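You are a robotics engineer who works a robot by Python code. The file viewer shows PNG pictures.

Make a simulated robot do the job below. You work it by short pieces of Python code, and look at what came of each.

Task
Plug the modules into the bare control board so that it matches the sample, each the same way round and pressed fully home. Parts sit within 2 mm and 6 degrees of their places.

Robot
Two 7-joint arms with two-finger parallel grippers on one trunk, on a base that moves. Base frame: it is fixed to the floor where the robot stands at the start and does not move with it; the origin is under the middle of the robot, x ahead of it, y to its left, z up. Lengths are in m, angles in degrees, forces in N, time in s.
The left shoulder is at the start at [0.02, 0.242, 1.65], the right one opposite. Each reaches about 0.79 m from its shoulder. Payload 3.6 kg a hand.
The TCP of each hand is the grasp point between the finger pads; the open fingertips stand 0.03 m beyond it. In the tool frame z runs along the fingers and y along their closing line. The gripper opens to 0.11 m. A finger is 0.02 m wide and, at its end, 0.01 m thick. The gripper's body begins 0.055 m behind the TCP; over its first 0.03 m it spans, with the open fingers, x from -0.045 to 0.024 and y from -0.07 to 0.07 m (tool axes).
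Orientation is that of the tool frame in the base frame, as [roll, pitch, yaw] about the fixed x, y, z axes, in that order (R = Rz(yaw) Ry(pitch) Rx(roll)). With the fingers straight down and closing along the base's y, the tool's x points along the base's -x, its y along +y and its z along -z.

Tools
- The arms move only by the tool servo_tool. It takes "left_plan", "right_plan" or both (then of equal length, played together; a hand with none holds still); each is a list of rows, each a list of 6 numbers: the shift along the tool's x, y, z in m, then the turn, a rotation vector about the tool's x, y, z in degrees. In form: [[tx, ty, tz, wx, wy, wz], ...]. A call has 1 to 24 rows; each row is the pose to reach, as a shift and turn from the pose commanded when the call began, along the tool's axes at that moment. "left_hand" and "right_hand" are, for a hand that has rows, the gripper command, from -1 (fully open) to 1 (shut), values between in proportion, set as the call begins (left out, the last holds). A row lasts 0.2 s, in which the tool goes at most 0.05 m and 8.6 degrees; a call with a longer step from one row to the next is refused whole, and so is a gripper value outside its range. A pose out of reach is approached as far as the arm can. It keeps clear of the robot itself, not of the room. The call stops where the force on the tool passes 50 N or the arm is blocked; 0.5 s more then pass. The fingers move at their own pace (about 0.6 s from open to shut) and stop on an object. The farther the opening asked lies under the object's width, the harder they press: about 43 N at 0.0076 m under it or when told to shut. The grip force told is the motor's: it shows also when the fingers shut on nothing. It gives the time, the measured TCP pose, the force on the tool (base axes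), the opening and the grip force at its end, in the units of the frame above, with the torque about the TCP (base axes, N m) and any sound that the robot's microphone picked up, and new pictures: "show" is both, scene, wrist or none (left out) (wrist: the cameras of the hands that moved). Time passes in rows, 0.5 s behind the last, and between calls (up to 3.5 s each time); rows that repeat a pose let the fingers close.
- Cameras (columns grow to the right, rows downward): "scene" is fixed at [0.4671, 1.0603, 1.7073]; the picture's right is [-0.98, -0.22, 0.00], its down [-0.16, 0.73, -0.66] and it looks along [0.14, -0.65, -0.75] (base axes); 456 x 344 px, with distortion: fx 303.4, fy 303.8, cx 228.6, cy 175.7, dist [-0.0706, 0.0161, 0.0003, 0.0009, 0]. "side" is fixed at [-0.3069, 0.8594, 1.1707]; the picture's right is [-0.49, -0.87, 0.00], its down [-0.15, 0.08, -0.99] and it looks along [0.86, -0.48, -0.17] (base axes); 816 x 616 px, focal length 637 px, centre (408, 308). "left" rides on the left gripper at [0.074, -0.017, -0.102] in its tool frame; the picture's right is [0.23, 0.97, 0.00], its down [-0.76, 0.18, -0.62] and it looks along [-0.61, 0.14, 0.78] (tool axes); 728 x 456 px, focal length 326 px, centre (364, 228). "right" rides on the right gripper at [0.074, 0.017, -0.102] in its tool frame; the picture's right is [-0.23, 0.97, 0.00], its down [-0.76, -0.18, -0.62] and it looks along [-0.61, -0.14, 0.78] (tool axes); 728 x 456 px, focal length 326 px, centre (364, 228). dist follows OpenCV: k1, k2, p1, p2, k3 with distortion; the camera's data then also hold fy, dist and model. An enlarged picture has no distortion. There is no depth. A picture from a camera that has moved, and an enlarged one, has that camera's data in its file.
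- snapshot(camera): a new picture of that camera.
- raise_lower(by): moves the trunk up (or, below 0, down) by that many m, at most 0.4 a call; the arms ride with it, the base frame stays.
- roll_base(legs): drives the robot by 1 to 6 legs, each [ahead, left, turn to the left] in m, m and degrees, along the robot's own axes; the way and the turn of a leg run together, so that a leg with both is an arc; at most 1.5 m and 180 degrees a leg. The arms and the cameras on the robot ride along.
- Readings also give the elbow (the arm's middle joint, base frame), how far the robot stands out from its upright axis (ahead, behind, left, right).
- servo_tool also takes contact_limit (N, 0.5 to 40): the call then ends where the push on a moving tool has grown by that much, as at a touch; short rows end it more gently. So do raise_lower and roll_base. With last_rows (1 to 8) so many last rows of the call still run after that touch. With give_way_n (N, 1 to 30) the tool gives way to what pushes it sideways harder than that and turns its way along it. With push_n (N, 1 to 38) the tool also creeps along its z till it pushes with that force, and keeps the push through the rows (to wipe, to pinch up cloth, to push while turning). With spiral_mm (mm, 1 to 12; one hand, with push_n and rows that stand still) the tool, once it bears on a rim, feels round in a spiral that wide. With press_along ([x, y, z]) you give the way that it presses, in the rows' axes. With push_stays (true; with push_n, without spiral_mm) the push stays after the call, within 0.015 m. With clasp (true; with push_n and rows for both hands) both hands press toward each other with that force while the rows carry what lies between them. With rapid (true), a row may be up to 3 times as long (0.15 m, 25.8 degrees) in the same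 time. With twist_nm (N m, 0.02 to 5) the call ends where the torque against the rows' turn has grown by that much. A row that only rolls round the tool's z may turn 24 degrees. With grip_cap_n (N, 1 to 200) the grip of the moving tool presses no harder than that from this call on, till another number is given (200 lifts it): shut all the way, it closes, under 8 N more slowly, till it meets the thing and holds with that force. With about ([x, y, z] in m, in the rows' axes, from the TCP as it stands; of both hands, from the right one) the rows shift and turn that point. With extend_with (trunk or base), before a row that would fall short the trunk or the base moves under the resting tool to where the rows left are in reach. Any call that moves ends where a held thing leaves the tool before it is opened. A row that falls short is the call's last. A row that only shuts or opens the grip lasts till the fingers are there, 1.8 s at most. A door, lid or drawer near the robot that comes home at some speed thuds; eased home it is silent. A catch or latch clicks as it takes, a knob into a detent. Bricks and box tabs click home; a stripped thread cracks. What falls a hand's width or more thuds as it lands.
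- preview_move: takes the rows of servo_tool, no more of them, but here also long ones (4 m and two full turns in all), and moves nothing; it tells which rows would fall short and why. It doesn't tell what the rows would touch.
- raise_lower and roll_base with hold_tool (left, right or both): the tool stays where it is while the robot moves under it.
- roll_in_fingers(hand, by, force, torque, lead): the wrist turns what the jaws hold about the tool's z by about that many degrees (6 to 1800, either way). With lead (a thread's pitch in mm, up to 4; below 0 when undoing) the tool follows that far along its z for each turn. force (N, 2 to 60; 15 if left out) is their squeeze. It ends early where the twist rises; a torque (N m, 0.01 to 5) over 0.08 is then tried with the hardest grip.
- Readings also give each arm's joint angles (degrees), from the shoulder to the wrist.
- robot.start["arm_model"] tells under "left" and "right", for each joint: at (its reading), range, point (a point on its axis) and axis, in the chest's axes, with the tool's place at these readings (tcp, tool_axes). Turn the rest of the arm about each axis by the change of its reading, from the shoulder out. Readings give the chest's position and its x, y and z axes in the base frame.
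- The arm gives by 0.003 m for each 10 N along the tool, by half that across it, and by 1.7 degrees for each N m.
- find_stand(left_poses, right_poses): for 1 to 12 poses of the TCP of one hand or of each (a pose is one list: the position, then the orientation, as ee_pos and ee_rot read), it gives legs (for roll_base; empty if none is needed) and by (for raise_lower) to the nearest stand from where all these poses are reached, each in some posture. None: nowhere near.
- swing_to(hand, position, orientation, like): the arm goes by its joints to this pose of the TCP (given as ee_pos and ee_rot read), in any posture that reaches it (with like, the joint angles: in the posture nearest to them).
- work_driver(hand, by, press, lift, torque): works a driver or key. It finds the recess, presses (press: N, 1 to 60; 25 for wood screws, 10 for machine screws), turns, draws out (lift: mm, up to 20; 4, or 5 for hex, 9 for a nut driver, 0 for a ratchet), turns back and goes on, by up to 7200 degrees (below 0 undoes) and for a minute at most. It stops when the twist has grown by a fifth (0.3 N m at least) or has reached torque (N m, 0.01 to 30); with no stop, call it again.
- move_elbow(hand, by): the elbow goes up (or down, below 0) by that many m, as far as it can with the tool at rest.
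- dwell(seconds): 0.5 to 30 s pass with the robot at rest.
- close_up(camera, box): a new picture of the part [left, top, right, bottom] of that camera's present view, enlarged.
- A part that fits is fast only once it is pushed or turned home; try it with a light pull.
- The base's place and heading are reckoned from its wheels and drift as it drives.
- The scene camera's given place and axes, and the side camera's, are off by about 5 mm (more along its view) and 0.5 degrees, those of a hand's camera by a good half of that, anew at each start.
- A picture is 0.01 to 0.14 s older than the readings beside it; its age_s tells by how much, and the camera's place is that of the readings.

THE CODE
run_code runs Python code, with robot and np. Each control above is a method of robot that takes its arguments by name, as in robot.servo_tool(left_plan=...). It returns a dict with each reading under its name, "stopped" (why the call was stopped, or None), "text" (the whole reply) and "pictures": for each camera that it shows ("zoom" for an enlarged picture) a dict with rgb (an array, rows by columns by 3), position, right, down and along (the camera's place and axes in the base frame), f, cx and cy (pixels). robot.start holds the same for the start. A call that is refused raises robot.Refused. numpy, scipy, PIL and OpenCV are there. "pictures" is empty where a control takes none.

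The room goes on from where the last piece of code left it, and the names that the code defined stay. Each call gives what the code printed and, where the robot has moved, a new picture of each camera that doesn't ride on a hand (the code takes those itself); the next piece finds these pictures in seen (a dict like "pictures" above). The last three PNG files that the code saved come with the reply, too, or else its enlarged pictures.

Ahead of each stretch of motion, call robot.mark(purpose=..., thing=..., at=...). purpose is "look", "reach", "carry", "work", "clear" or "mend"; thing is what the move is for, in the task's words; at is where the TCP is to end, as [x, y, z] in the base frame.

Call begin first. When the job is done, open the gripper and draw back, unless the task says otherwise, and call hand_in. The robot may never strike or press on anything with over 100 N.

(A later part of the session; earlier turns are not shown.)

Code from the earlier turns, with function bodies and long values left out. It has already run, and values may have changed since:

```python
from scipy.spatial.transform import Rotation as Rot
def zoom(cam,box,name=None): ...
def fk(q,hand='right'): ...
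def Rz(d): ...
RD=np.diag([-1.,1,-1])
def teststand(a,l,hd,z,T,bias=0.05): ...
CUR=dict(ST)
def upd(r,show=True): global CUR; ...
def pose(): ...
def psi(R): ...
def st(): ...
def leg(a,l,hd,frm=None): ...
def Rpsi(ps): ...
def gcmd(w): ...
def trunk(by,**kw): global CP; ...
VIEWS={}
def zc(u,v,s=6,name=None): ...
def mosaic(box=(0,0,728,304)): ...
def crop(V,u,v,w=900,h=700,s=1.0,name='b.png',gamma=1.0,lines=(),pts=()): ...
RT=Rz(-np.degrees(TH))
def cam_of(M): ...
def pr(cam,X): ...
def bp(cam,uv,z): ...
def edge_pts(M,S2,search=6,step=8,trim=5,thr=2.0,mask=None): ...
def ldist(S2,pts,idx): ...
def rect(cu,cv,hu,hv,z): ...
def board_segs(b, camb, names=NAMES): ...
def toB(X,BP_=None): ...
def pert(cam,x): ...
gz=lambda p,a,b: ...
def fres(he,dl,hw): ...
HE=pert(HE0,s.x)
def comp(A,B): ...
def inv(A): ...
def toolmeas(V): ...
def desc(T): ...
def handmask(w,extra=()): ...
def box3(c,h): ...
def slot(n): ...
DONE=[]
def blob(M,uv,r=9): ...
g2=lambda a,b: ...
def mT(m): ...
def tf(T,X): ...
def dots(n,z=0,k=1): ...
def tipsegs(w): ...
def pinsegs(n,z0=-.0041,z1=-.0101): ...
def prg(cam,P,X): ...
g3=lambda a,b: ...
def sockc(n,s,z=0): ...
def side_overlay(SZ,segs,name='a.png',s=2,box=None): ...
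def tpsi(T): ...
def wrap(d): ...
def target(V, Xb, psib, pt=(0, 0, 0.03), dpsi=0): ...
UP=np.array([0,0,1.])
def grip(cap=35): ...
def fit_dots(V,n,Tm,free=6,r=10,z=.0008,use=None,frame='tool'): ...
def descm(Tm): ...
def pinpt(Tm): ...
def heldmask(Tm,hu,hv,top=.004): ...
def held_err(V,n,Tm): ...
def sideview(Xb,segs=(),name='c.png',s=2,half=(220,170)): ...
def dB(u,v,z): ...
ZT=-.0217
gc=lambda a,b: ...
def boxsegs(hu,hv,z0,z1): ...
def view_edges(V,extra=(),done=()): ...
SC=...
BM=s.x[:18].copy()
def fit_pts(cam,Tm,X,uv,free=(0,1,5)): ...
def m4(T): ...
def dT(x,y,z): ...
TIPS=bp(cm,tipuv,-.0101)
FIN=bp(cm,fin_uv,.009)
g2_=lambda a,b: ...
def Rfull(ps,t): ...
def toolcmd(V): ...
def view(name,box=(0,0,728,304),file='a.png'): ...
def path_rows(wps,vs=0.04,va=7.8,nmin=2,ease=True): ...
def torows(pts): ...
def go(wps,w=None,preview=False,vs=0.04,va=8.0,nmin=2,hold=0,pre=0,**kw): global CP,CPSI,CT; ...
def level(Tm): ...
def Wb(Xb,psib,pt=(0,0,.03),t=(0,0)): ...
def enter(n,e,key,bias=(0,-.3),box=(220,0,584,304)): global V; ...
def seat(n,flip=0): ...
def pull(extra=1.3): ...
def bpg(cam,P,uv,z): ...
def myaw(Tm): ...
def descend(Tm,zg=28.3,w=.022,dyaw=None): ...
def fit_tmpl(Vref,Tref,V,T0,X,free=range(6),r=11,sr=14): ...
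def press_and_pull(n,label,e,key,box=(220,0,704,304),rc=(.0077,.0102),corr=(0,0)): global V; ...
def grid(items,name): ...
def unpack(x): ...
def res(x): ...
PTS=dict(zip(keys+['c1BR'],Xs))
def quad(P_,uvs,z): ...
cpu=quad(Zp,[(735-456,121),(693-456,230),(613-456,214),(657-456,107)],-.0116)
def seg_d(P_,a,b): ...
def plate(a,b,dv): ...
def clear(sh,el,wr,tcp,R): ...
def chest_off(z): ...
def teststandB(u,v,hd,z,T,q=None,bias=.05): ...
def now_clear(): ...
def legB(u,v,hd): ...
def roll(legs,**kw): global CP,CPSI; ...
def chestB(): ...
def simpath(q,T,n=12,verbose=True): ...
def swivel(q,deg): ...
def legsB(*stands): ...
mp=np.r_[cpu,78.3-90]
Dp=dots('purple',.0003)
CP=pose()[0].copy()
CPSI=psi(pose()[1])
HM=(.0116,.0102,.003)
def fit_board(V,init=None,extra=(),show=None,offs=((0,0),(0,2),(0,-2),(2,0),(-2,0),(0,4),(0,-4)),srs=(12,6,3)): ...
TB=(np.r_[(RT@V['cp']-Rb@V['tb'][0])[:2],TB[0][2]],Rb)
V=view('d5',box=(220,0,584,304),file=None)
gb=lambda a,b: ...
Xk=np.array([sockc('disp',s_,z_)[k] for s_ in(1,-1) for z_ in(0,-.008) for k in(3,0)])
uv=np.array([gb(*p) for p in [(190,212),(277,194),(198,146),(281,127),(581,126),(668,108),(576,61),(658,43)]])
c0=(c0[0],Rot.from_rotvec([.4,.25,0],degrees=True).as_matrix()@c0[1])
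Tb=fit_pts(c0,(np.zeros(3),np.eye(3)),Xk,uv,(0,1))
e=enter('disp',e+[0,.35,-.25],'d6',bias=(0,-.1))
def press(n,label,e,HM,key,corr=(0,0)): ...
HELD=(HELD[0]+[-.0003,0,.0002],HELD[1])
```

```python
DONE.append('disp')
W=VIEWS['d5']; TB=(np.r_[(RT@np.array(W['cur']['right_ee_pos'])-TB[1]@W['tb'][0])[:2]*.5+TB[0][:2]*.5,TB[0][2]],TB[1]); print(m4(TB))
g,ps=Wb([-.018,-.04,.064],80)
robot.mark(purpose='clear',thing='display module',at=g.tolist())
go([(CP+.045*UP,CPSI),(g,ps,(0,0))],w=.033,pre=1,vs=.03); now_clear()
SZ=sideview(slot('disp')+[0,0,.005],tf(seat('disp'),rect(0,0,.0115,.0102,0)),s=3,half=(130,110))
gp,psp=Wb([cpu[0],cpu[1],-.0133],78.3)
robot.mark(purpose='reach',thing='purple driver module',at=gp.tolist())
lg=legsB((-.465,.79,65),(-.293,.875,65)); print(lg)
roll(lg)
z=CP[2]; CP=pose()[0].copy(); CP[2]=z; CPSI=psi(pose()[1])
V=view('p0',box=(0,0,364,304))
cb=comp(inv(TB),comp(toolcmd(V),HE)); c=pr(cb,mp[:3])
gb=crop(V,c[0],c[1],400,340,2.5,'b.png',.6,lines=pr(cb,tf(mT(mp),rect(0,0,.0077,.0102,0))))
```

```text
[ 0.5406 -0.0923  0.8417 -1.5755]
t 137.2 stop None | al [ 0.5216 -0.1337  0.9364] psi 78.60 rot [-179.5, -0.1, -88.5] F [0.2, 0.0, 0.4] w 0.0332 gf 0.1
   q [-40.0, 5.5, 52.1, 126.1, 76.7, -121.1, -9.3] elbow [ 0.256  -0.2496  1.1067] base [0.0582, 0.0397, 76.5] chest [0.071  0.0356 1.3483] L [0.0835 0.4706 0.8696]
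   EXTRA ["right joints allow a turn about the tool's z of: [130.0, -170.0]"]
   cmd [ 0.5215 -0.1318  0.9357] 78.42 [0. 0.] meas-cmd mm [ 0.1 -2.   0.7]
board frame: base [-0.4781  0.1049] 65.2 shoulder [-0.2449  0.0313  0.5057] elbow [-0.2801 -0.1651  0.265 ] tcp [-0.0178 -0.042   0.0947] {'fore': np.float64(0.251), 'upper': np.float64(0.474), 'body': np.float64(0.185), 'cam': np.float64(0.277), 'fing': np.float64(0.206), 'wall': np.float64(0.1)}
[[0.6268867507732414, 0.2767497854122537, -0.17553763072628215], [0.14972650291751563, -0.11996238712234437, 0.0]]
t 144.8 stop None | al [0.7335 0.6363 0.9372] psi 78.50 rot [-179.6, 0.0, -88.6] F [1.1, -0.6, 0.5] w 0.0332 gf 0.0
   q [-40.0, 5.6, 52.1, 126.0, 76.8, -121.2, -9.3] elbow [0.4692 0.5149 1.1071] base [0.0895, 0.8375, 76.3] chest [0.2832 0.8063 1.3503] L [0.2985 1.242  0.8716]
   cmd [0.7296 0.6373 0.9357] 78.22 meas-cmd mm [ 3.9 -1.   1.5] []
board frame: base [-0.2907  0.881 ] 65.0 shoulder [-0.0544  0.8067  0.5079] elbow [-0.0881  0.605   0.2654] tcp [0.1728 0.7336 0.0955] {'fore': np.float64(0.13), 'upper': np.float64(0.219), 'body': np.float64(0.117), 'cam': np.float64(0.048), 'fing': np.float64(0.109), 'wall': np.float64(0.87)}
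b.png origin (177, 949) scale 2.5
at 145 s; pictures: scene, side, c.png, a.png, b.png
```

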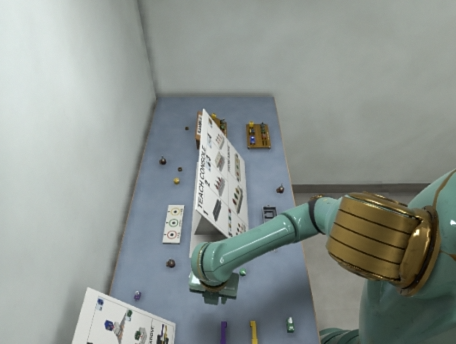

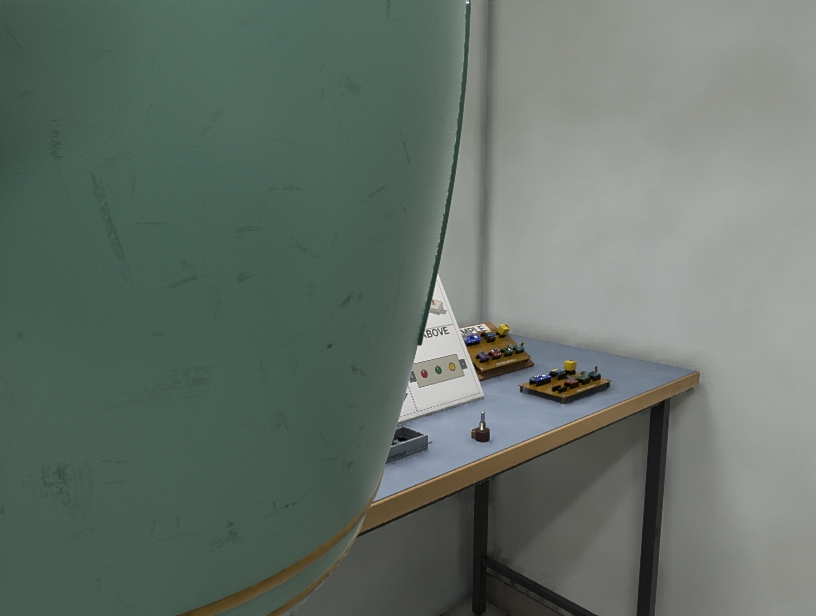

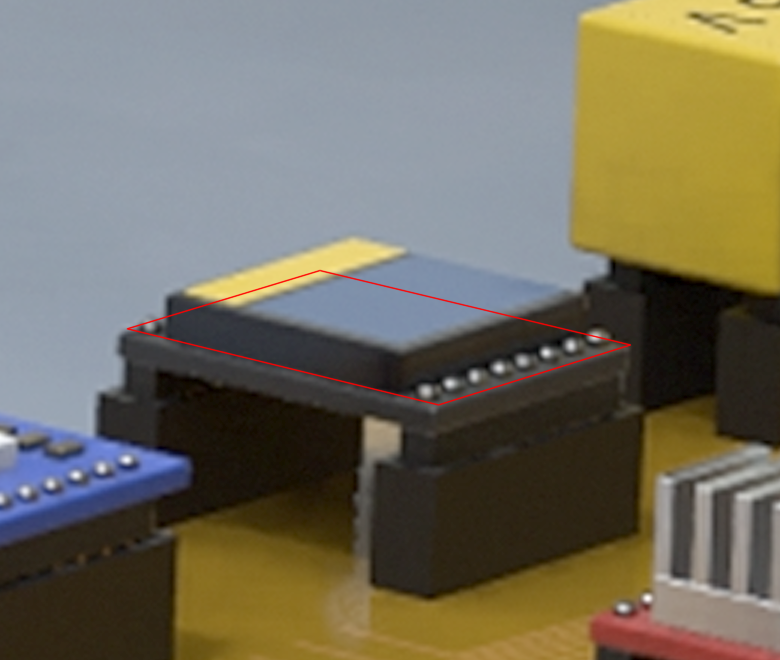

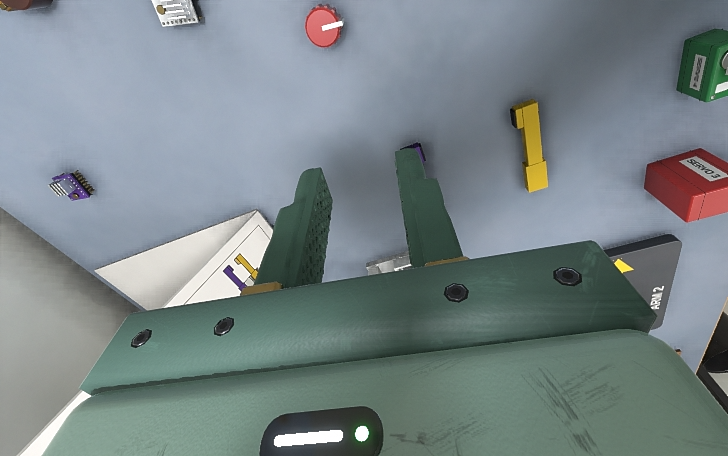

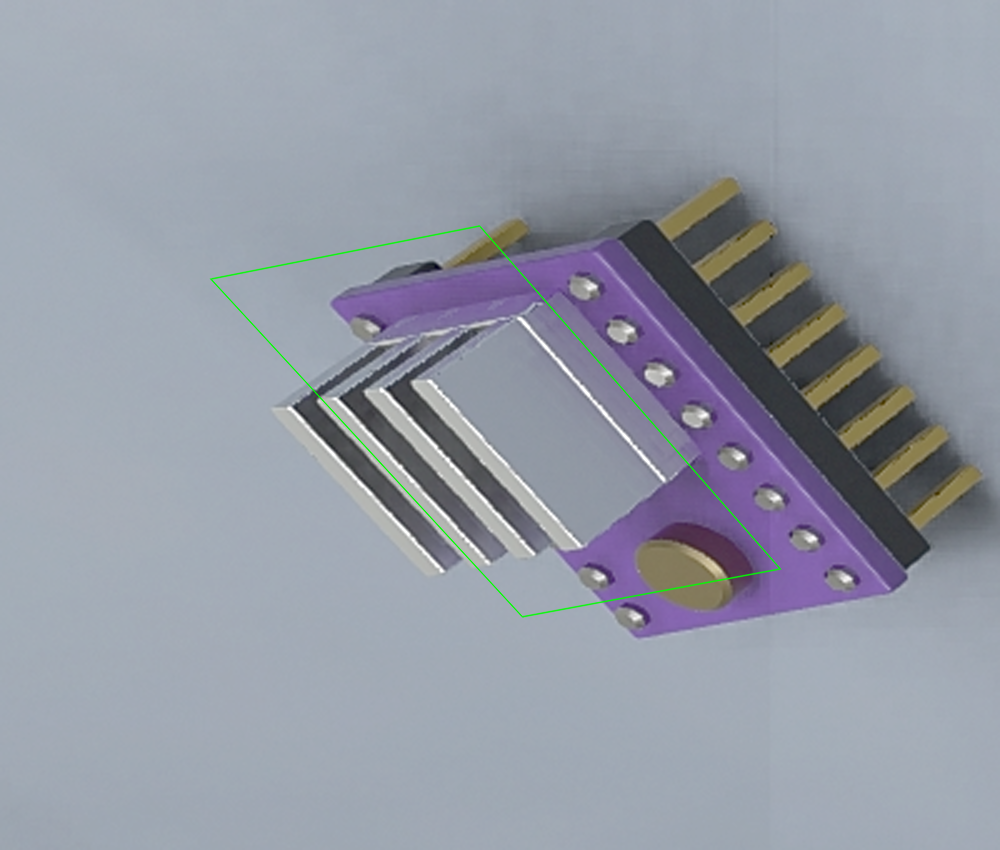

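```python
Tp=fit_pts(cb,mT(mp),Dp[[0,3,7,8,14,15]],np.array([gb(585,286),gb(697,415),gb(841,578),gb(367,327),gb(595,576),gb(632,616)])); print(m4(Tp))
print('card2 foot',bp(cb,np.array([259,211])*6,-.0164),PTS['c2BR'],'back',bp(cb,np.array([93,271])*6,-.0187),'edge',bp(cb,np.array([2,207])*6,ZT))
TB=(TB[0]+TB[1]@np.r_[Tp[0][:2]-mp[:2],0],TB[1]); now_clear()
yp=m4(Tp)[3]+90
g,ps=Wb([mp[0]-.004,mp[1]-.006,-.0133+.026],yp)
wp=[(Wb([.275,.714,.056],80)[0],ps),(Wb([.375,.68,.04],80)[0],ps),(g,ps)]
txt=robot.preview_move(right_plan=torows(path_rows(wp+[(Wb([mp[0],mp[1],-.0133],yp)[0],ps)],.03)))['text']; print(txt)
q0=np.array(CUR['right_joint angles'])
for d in(0,-15):
    print(d); simpath(swivel(q0,d),[('a',(.275,.714,.086,yp)),('b',(.375,.68,.07,yp)),('h',(mp[0]-.004,mp[1]-.006,.043,yp)),('c',(mp[0],mp[1],.017,yp))])
```

```text
rms px 0.81 [  0.3992   0.6954  -0.0116 -11.5995]
card2 foot [ 0.2817  0.7717 -0.0164] [ 0.2849  0.7693 -0.0164] back [ 0.4725  0.7707 -0.0187] edge [ 0.4809  0.6877 -0.0217]
board frame: base [-0.2868  0.8777] 65.0 shoulder [-0.0505  0.8034  0.5079] elbow [-0.0842  0.6018  0.2654] tcp [0.1766 0.7304 0.0955] {'fore': np.float64(0.126), 'upper': np.float64(0.215), 'body': np.float64(0.114), 'cam': np.float64(0.044), 'fing': np.float64(0.107), 'wall': np.float64(0.867)}
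every row is in reach
0
  a [ -32.   20.   56.  106.   80. -120.  -14.] 0.0 elbow [0.003  0.6158 0.2628] {'fore': 0.084, 'upper': 0.142, 'body': 0.033, 'cam': 0.036, 'fing': 0.054, 'wall': 0.869}
  b [ -22.   34.   57.   76.   75. -111.  -31.] 0.0 elbow [0.0887 0.6414 0.2789] {'fore': 0.043, 'upper': 0.089, 'body': 0.031, 'cam': 0.036, 'fing': 0.055, 'wall': 0.882}
  h [ -16.   38.   52.   64.   69. -102.  -38.] 0.0 elbow [0.1148 0.6626 0.2824] {'fore': 0.041, 'upper': 0.084, 'body': 0.027, 'cam': 0.09, 'fing': 0.065, 'wall': 0.908}
  c [-13.  39.  49.  57.  66. -96. -43.] 0.0 elbow [0.1236 0.6763 0.2809] {'fore': 0.032, 'upper': 0.084, 'body': 0.019, 'cam': 0.096, 'fing': 0.063, 'wall': 0.929}
-15
  a [ -41.   26.   50.  106.   82. -109.  -12.] 0.0 elbow [0.0192 0.5804 0.2992] {'fore': 0.073, 'upper': 0.141, 'body': 0.033, 'cam': 0.036, 'fing': 0.054, 'wall': 0.828}
  b [ -30.   39.   51.   76.   81. -103.  -29.] 0.0 elbow [0.0961 0.6161 0.3042] {'fore': 0.035, 'upper': 0.085, 'body': 0.031, 'cam': 0.036, 'fing': 0.055, 'wall': 0.848}
  h [-22.  42.  46.  64.  76. -96. -36.] 0.0 elbow [0.121  0.6428 0.301 ] {'fore': 0.035, 'upper': 0.075, 'body': 0.027, 'cam': 0.09, 'fing': 0.065, 'wall': 0.883}
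  c [-17.  42.  42.  57.  73. -91. -40.] 0.0 elbow [0.1293 0.66   0.2955] {'fore': 0.032, 'upper': 0.075, 'body': 0.019, 'cam': 0.096, 'fing': 0.063, 'wall': 0.909}
at 145 s; pictures: scene, side
```

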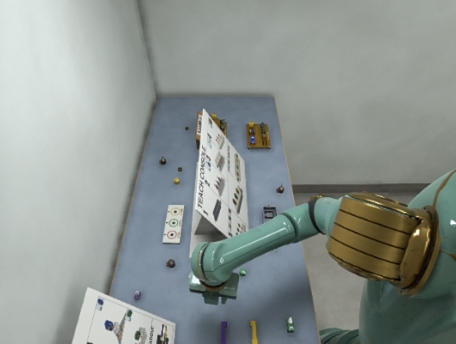

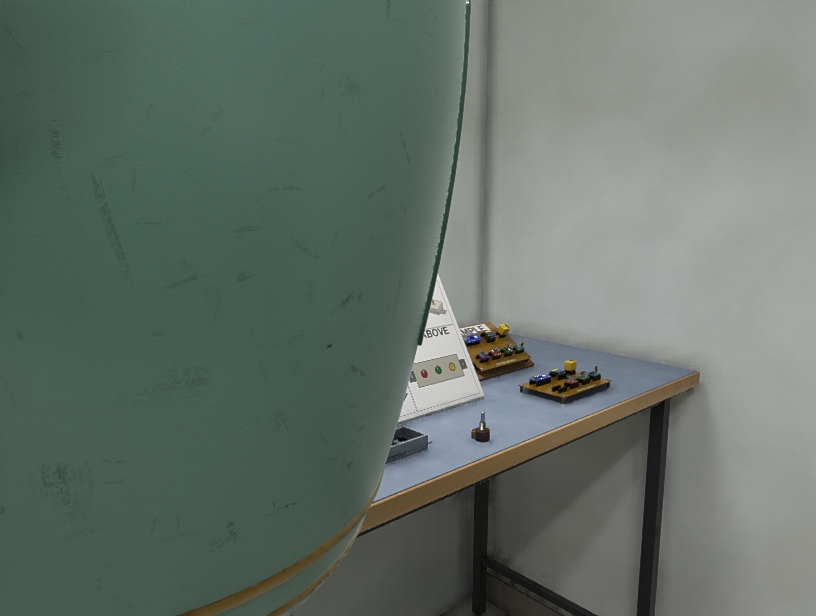

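```python
go(wp,vs=.03); now_clear()
V=view('p1',box=(120,60,604,288))
Tm=comp(inv(comp(inv(TB),toolcmd(V))),mT(np.r_[mp[:3],yp-90])); print(descm(Tm))
c=pr(HE,Tm[0]); gg=crop(V,c[0],c[1],480,440,2.5,'b.png',.7,pts=pr(HE,tf(Tm,np.vstack([FIN,TIPS]))))
zoom('scene',[70,215,190,305],'c.png');
```

```text
t 147.3 stop None | al [0.9561 0.5863 0.8874] psi 77.10 rot [-179.7, 0.0, -90.0] F [-0.2, -0.2, 0.6] w 0.0332 gf 0.0
   q [-16.9, 37.9, 52.3, 64.7, 69.9, -102.2, -38.0] elbow [0.6673 0.5692 1.1258] base [0.0892, 0.8373, 76.3] chest [0.2837 0.8057 1.3499] L [0.298  1.2434 0.8711]
   EXTRA ["right joints allow a turn about the tool's z of: [280.0, -130.0]"]
   cmd [0.9546 0.586  0.8844] 76.83 [0. 0.] meas-cmd mm [1.5 0.3 3. ]
board frame: base [-0.2872  0.8776] 65.0 shoulder [-0.0499  0.8028  0.5073] elbow [0.1124 0.6614 0.2841] tcp [0.4006 0.6865 0.0457] {'fore': np.float64(0.041), 'upper': np.float64(0.085), 'body': np.float64(0.027), 'cam': np.float64(0.105), 'fing': np.float64(0.065), 'wall': np.float64(0.926)}
in tool [-6.68 -2.71 54.3 ] yaw 0.00 tilt [0. 0.]
b.png origin (1922, 780) scale 2.5
at 147 s; pictures: scene, side, a.png, b.png, c.png
```

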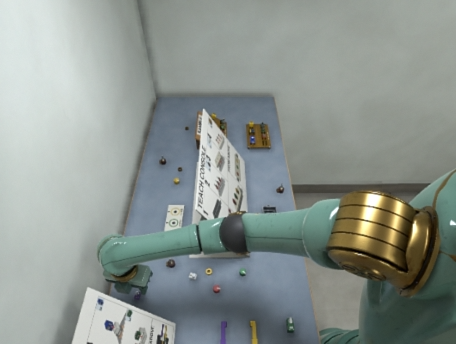

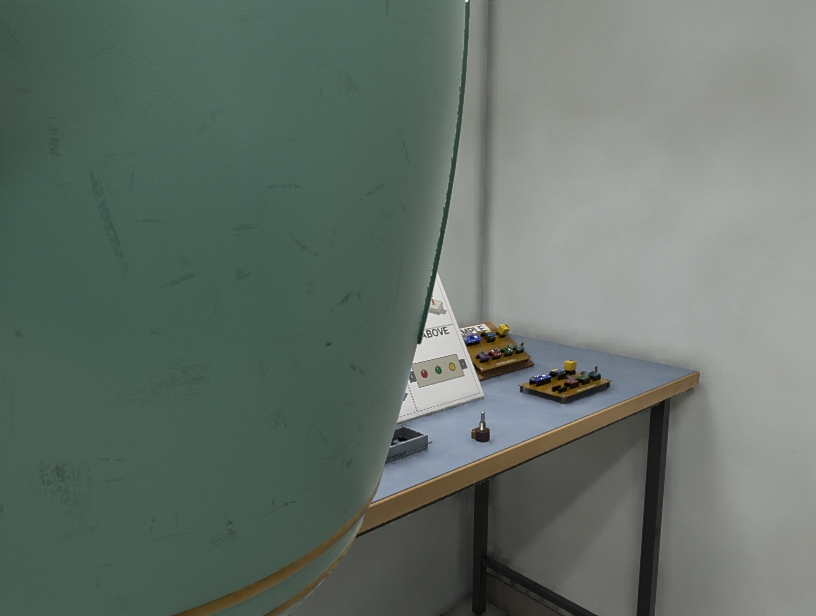

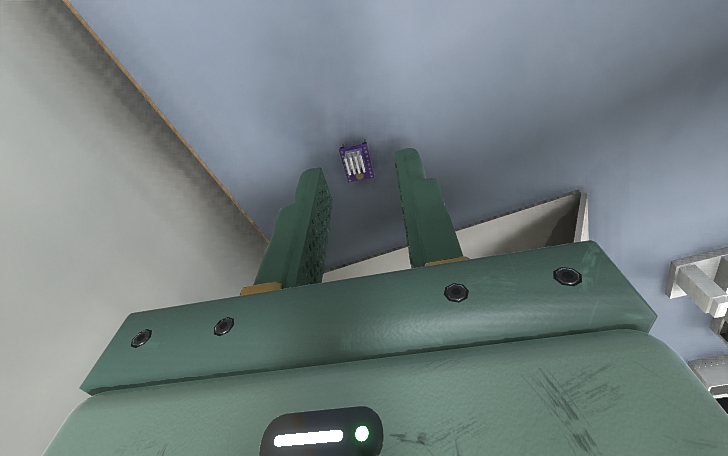

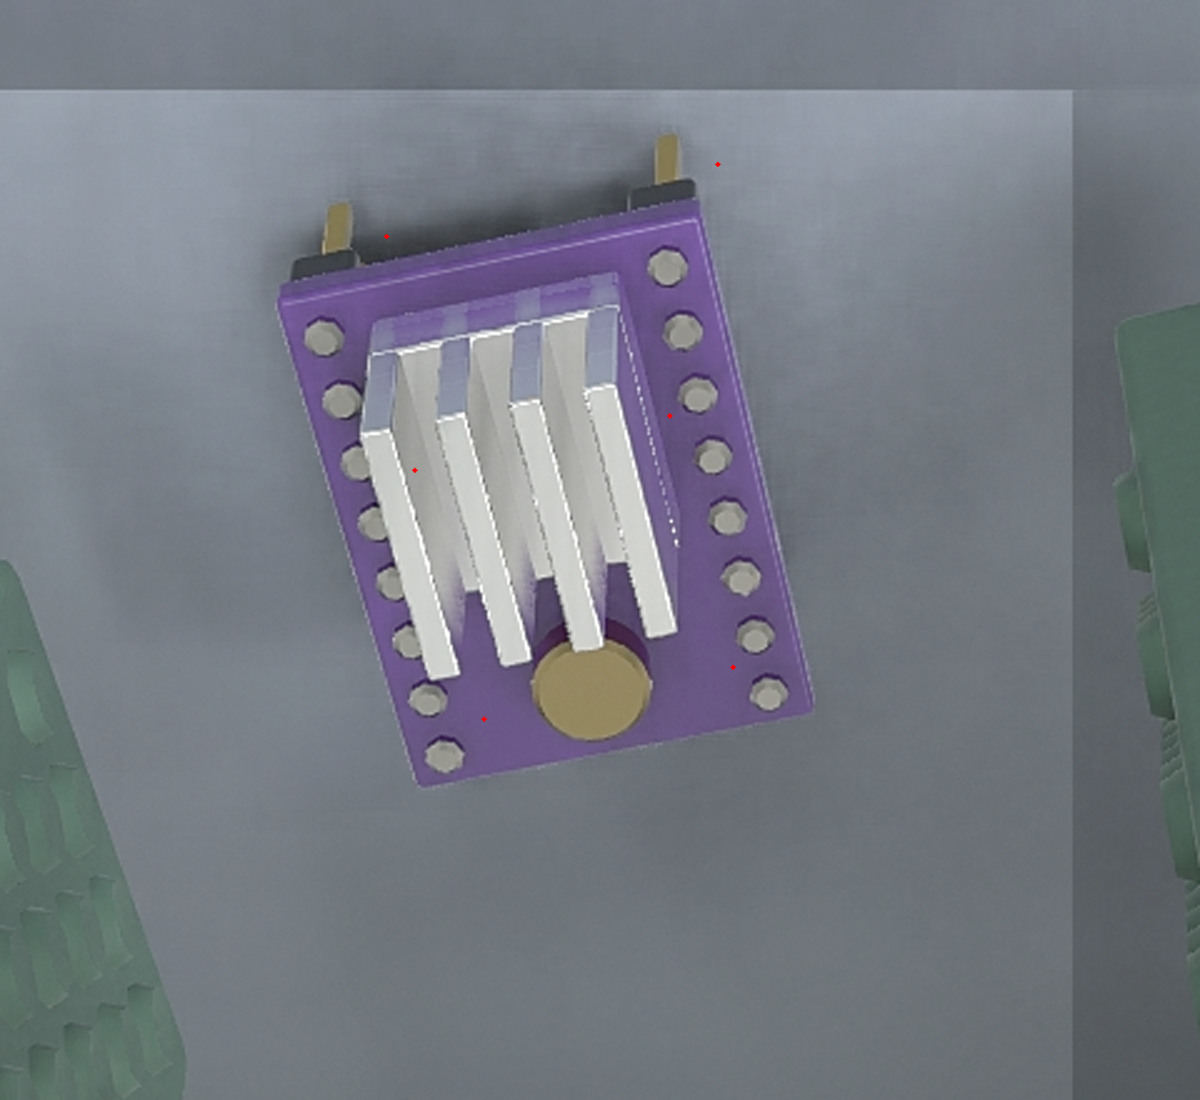

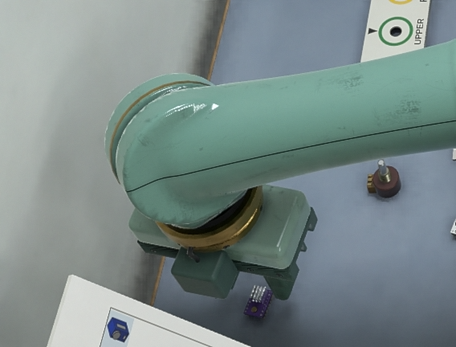

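```python
uv=np.array([gg(*p) for p in [(667.5,266),(683,330.5),(698,394.5),(713,456),(727.5,517),(741.5,576.5),(756,635),(769.5,692.5),(324.5,337.5),(342,399.5),(428,699),(445,755)]])
Tp1=fit_pts(HE,Tm,Dp[[0,1,2,3,4,5,6,7,8,9,14,15]],uv,(0,1,2,5)); print(descm(Tp1))
assert abs(Tp1[0][2]-.0555)<.003
descend(Tp1,zg=28.6,w=.026); now_clear()
V=view('p2',box=(300,130,421,282),file=None)
Tm=(np.array([0,0,.0286]),RD@Rz(-90))
gg=crop(V,2170,1100,500,440,2.4,'b.png',.7,pts=pr(HE,tf(Tm,np.vstack([FIN,TIPS]))))
```

```text
rms px 0.22 in tool [-6.32 -4.57 57.15] yaw -0.42 tilt [0. 0.]
t 148.5 stop None | al [0.9617 0.593  0.8582] psi 76.60 rot [-179.6, 0.1, -90.5] F [-0.6, -0.4, -0.6] w 0.0259 gf 0.1
   q [-12.8, 39.0, 48.5, 56.2, 65.9, -94.6, -42.8] elbow [0.6793 0.5861 1.1241] base [0.0892, 0.8373, 76.3] chest [0.2839 0.8058 1.3499] L [0.2981 1.2434 0.8711]
   EXTRA ["right joints allow a turn about the tool's z of: [270.0, -130.0]"]
   cmd [0.9605 0.5912 0.8559] 76.41 [0. 0.] meas-cmd mm [1.1 1.8 2.3]
board frame: base [-0.2872  0.8776] 65.0 shoulder [-0.0498  0.8029  0.5073] elbow [0.1239 0.6787 0.2824] tcp [0.4059 0.6933 0.0165] {'fore': np.float64(0.03), 'upper': np.float64(0.089), 'body': np.float64(0.017), 'cam': np.float64(0.095), 'fing': np.float64(0.063), 'wall': np.float64(0.944)}
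b.png origin (1920, 880) scale 2.4
at 148 s; pictures: scene, side, b.png
```

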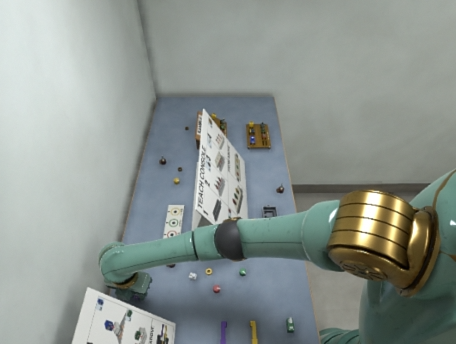

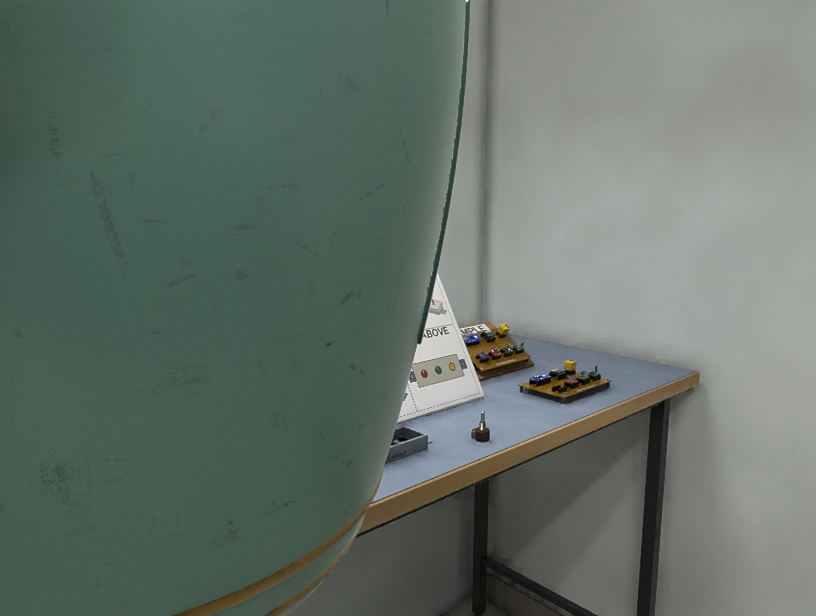

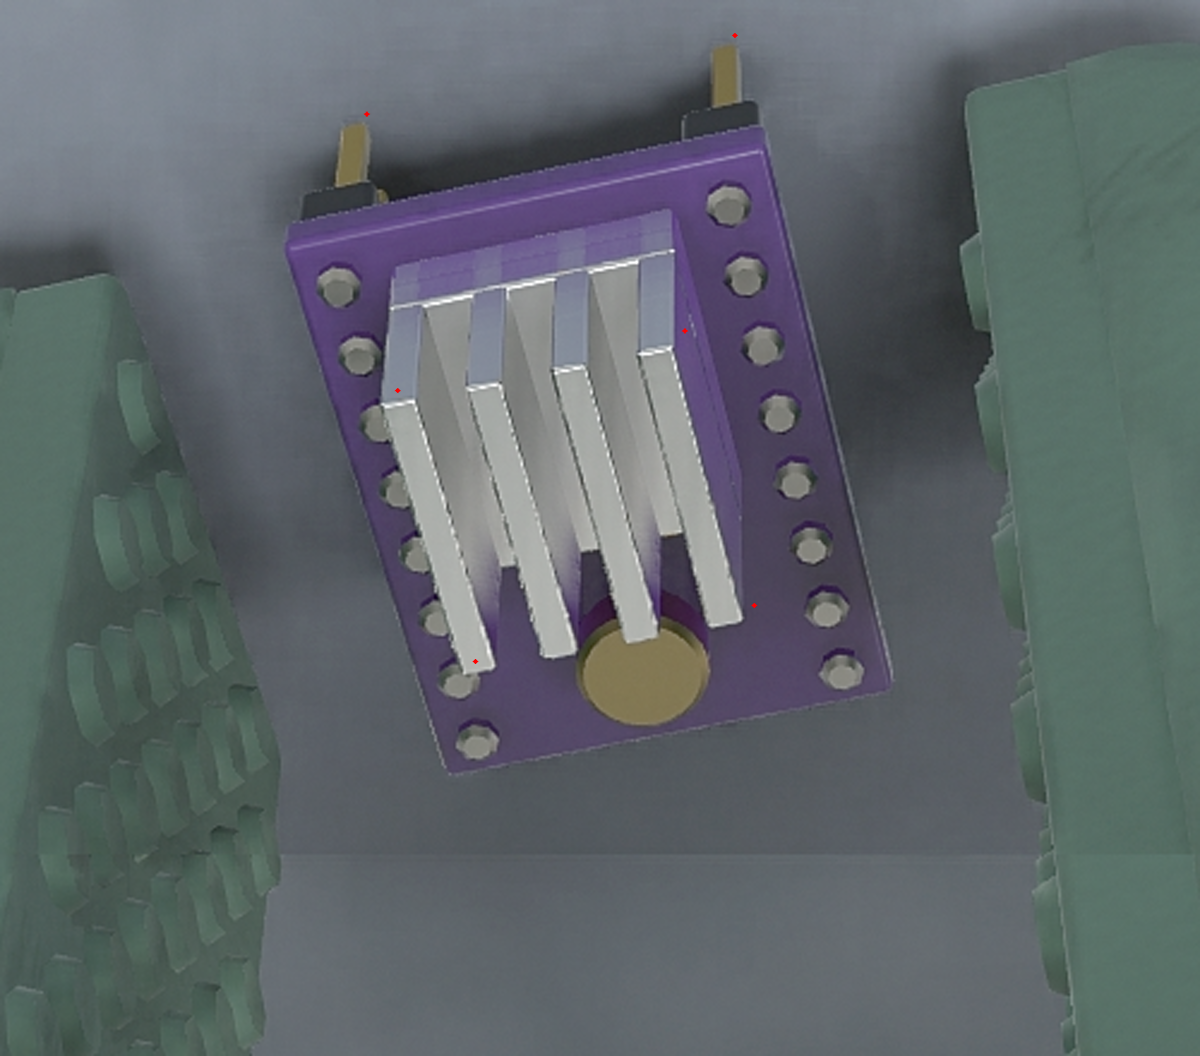

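```python
uv=np.array([gg(*p) for p in [(729,203),(746,274.5),(763,344.5),(779.5,412.5),(796,479.5),(811.5,544.5),(827,608),(842,670.5),(339.5,286),(359.5,355),(459.5,680.5),(478,741)]])
Tp2=fit_pts(HE,Tm,Dp[[0,1,2,3,4,5,6,7,8,9,14,15]],uv,(0,1,2,5)); print(descm(Tp2))
if Tp2[0][2]<.0277: go([(CP+(.0285-Tp2[0][2])*UP+dT(0,Tp2[0][1]*1e3,0),CPSI)],nmin=1,hold=1)
assert Tp2[0][2]<.0290
grip(35)
V=view('p3',box=(300,130,421,282),file=None)
X=np.vstack([FIN,TIPS,Dp[[0,1,2,8,9,15]]])
HELD=fit_tmpl(VIEWS['p2'],Tp2,V,Tp2,X,sr=14)
gg=crop(V,2170,1100,500,440,2.4,'b.png',.7,pts=pr(HE,tf(HELD,X)))
```

```text
rms px 0.17 in tool [-0.01 -0.3  27.9 ] yaw 0.15 tilt [0. 0.]
t 149.4 stop None | al [0.9616 0.5915 0.8564] psi 76.50 rot [-179.7, 0.0, -90.6] F [-0.7, 0.7, -0.1] w 0.0146 gf 30.7
   q [-12.8, 39.0, 48.5, 56.1, 65.9, -94.7, -42.8] elbow [0.6793 0.5861 1.1241] base [0.0892, 0.8373, 76.3] chest [0.2838 0.8057 1.3499] L [0.298  1.2434 0.8711]
   EXTRA ['right_mean force: [0.16, 0.18, 0.03]', "right joints allow a turn about the tool's z of: [270.0, -130.0]"]
   cmd [0.9605 0.5912 0.8559] 76.41 [0. 0.] meas-cmd mm [1.1 0.4 0.5]
3 of 12 rms px 0.00 in tool [-0.88 -0.17 27.02] yaw 1.06 tilt [ 0.61 -1.81]
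b.png origin (1920, 880) scale 2.4
at 149 s; pictures: scene, side, b.png
```

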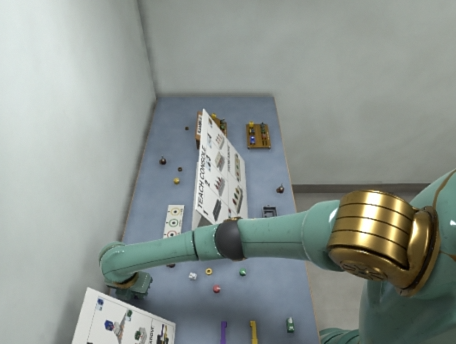

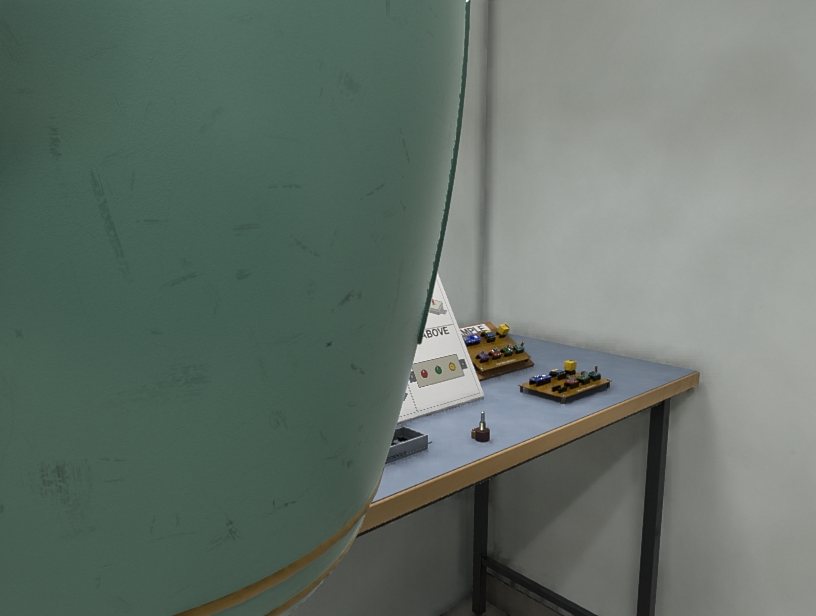

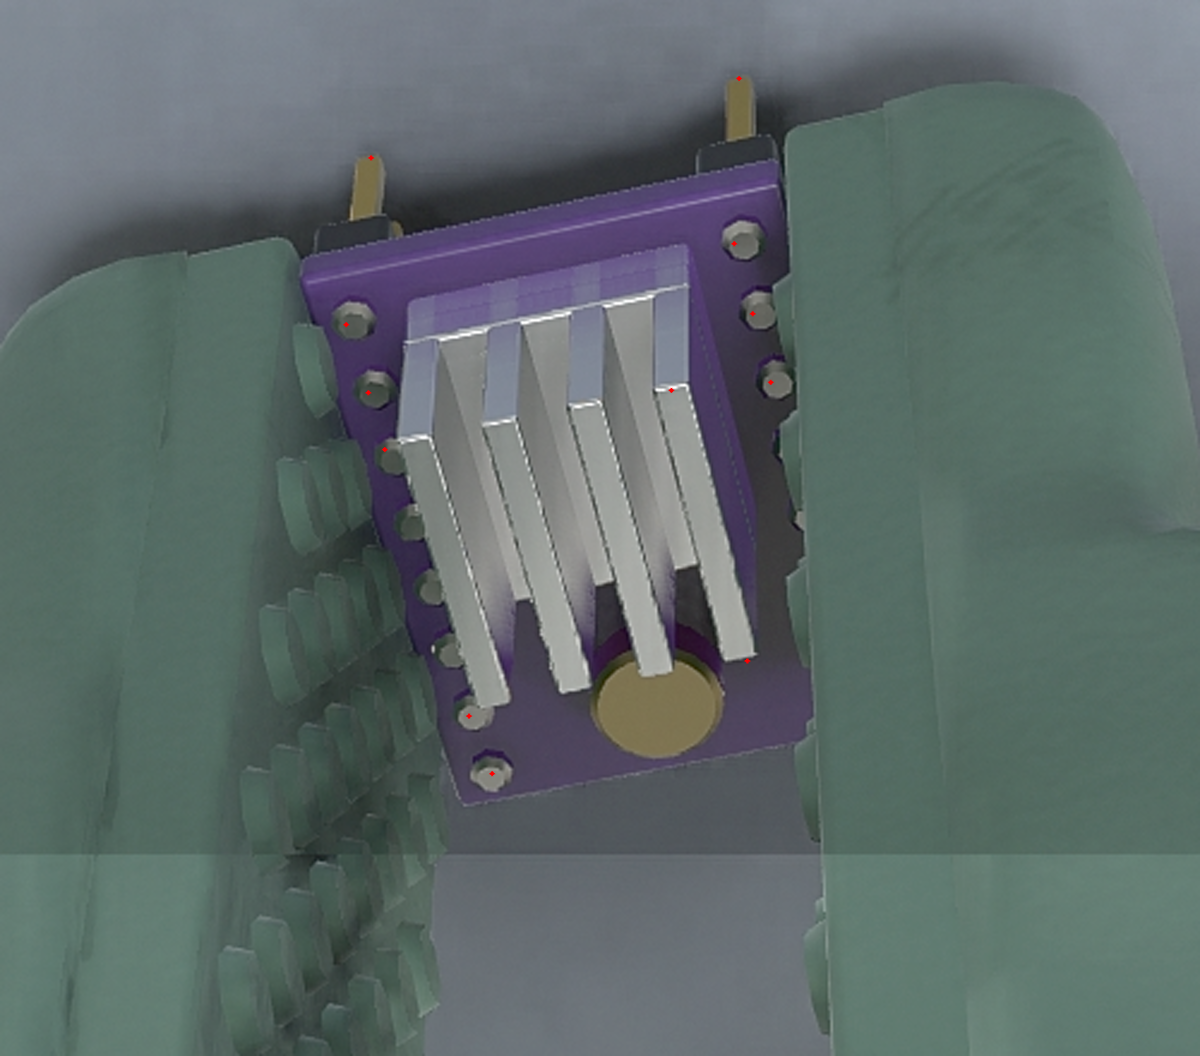

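```python
import inspect
px=[(398,442),(688,385),(757,656),(477,707),(740,76),(370,155),(743,238),(760,310),(776,379),(354,320),(374,388),(491,772)]
uv=np.array([gg(*p) for p in px])
HELD=fit_pts(HE,Tp2,X,uv,range(6)); print(descm(HELD))
print(np.round(pr(HE,tf(HELD,X))-uv,1))
H2=fit_tmpl(VIEWS['p2'],Tp2,V,HELD,X,sr=6)
c=uv.mean(0)
g2=crop(V,c[0],c[1],600,600,1.6,'a.png',.7,pts=pr(HE,tf(HELD,X)))
print(descm(Tp2))
```

```text
rms px 0.42 in tool [-0.91 -0.06 27.24] yaw 0.12 tilt [ 0.48 -0.43]
[[ 0.4  0.1]
 [-0.4 -0.7]
 [ 0.1 -0.3]
 [ 0.3  1.4]
 [ 0.1  0.3]
 [ 0.3 -0.1]
 [-0.1  0.6]
 [-0.1 -0.2]
 [ 0.2 -0.3]
 [-0.4 -0.3]
 [-0.1 -0.1]
 [-0.3 -0.5]]
12 of 12 rms px 0.50 in tool [-1.28 -0.13 27.8 ] yaw 0.02 tilt [-0.25  0.02]
a.png origin (1860, 747) scale 1.6
in tool [-0.01 -0.3  27.9 ] yaw 0.15 tilt [0. 0.]
at 149 s; pictures: a.png
```

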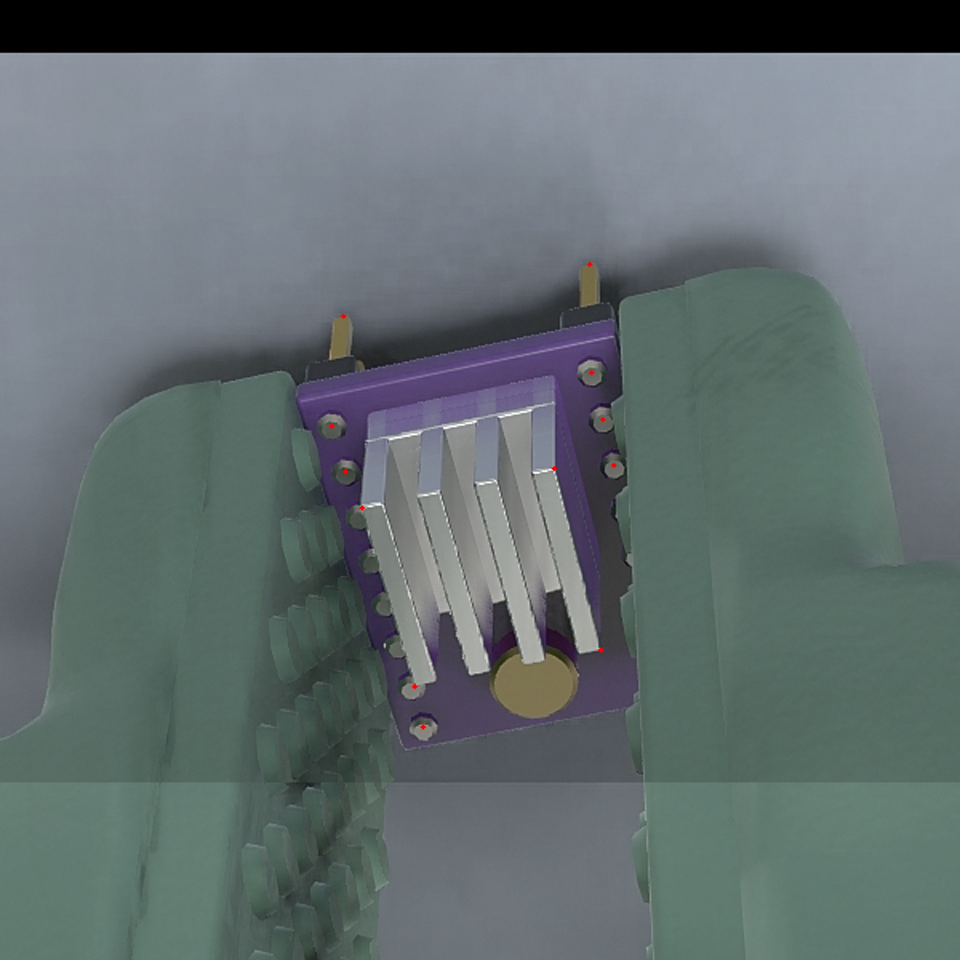

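```python
H1=HELD
wp=[(CP+.02*UP,CPSI),(Wb([.375,.68,.04],80)[0],CPSI),(Wb([.28,.716,.057],80)[0],CPSI),(Wb([.175,.74,.062],80)[0],CPSI)]
pts=go(wp,vs=.03,preview=True)
print(np.round(tf(inv(TB),np.array([RT@p[:3] for p in pts])),3))
now_clear()
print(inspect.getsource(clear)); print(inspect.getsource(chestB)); print(CUR)
```

```text
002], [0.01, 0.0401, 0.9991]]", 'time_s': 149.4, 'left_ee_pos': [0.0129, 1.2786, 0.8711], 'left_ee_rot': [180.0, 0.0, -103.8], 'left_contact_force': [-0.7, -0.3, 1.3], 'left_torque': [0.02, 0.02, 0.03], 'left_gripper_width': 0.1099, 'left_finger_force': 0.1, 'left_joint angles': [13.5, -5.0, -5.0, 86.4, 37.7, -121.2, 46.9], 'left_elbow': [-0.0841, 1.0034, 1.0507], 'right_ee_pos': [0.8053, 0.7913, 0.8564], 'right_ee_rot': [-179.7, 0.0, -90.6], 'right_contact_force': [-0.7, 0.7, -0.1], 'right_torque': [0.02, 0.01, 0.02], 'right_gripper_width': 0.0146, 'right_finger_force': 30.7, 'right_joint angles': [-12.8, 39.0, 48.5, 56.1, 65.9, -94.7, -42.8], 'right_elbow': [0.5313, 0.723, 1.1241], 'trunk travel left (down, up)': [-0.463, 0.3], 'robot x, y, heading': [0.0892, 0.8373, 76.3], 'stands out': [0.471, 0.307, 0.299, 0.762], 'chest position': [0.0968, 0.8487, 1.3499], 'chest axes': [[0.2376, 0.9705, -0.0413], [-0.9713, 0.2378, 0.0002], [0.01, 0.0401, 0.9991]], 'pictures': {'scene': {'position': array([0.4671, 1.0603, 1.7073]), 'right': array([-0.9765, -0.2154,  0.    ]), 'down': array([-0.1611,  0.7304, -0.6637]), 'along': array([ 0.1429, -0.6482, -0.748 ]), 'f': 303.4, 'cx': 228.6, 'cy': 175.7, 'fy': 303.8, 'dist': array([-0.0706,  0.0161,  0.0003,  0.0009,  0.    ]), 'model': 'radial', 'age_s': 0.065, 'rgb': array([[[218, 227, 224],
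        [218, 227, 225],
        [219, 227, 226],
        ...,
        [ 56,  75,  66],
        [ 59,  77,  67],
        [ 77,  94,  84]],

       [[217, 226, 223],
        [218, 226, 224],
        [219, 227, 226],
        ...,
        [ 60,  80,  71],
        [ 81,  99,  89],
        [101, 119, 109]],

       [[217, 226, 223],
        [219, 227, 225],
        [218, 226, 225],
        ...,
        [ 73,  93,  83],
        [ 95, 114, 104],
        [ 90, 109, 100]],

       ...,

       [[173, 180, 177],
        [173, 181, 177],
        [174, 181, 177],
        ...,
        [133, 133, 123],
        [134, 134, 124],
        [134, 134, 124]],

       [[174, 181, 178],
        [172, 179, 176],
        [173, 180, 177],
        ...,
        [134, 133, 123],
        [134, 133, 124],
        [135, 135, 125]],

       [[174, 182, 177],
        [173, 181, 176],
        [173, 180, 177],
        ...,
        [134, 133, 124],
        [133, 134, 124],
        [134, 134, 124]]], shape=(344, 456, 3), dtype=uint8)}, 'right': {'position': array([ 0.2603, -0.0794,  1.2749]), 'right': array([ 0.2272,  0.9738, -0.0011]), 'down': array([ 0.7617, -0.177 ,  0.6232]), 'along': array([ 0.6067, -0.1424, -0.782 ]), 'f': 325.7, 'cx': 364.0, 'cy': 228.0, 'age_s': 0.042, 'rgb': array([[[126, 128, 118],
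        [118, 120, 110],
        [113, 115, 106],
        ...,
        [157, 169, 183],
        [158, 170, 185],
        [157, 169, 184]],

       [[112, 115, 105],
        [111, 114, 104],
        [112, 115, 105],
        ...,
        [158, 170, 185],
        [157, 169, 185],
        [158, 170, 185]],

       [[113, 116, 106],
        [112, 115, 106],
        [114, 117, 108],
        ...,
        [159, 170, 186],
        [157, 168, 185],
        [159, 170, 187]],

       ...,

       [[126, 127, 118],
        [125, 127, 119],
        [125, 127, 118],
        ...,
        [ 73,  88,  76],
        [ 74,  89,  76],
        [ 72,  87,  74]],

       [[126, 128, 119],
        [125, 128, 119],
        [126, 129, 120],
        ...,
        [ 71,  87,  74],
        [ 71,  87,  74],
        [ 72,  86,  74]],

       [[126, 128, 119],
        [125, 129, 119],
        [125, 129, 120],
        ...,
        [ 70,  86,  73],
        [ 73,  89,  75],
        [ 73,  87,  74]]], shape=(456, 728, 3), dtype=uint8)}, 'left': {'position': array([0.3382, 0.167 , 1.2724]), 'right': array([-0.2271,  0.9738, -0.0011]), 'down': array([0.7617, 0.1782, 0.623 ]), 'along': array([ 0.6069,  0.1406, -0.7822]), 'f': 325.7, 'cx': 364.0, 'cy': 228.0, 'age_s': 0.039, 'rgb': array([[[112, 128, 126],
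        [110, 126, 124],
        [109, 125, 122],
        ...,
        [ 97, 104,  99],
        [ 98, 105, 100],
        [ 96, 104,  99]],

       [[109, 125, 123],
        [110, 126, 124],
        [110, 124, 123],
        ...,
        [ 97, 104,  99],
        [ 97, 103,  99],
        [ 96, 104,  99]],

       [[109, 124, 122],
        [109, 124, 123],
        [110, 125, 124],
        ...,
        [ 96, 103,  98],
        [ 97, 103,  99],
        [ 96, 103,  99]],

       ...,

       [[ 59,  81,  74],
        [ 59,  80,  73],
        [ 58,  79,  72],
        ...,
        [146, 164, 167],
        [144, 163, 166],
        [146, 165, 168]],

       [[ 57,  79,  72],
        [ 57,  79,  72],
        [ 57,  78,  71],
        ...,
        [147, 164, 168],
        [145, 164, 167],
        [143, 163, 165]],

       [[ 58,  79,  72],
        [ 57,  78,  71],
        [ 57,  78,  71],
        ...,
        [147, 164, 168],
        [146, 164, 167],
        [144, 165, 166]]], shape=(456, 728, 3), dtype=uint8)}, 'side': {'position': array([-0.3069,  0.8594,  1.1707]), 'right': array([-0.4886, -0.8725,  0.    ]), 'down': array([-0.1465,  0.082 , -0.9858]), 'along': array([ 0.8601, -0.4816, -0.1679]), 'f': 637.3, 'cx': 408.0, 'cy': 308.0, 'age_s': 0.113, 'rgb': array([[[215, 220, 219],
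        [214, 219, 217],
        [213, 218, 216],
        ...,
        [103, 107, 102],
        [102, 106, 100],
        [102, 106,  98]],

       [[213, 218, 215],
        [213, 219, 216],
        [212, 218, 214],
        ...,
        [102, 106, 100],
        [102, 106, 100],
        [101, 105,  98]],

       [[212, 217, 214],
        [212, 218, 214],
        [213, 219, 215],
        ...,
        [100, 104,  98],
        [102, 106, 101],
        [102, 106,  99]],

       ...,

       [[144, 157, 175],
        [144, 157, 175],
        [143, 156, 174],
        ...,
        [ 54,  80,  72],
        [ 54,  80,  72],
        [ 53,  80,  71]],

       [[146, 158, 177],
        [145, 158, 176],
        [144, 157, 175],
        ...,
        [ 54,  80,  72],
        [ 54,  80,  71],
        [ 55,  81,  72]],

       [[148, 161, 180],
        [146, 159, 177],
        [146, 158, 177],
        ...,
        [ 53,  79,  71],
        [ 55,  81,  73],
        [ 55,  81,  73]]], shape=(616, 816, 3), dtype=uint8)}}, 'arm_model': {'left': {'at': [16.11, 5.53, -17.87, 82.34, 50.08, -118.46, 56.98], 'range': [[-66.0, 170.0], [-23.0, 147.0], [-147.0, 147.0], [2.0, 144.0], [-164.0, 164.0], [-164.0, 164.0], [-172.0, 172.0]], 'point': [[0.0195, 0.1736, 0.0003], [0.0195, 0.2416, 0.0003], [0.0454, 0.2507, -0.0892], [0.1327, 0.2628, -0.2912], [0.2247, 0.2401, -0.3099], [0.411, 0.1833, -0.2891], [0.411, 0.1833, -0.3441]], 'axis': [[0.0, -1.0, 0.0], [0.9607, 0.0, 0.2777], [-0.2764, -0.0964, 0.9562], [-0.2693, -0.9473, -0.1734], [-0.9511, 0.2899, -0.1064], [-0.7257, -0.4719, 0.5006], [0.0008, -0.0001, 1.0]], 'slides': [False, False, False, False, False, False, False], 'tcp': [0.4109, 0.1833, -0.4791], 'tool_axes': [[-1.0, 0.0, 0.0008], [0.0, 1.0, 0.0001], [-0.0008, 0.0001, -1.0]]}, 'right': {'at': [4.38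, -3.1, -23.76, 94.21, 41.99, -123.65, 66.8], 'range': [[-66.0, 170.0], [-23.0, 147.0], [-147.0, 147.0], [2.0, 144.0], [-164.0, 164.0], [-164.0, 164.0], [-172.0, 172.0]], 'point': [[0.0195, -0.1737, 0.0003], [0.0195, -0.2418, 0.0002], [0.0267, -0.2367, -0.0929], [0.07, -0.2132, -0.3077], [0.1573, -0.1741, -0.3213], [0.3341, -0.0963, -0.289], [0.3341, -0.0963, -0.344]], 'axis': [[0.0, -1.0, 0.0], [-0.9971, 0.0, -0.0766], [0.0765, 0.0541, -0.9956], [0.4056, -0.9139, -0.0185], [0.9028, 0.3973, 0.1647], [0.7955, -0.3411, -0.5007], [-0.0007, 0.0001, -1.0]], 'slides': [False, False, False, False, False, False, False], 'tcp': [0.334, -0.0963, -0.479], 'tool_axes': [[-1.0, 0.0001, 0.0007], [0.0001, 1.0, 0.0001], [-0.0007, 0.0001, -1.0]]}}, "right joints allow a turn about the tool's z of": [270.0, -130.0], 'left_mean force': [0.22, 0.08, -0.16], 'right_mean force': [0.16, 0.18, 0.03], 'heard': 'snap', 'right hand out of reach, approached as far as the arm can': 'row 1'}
at 149 s; pictures: scene, side
```

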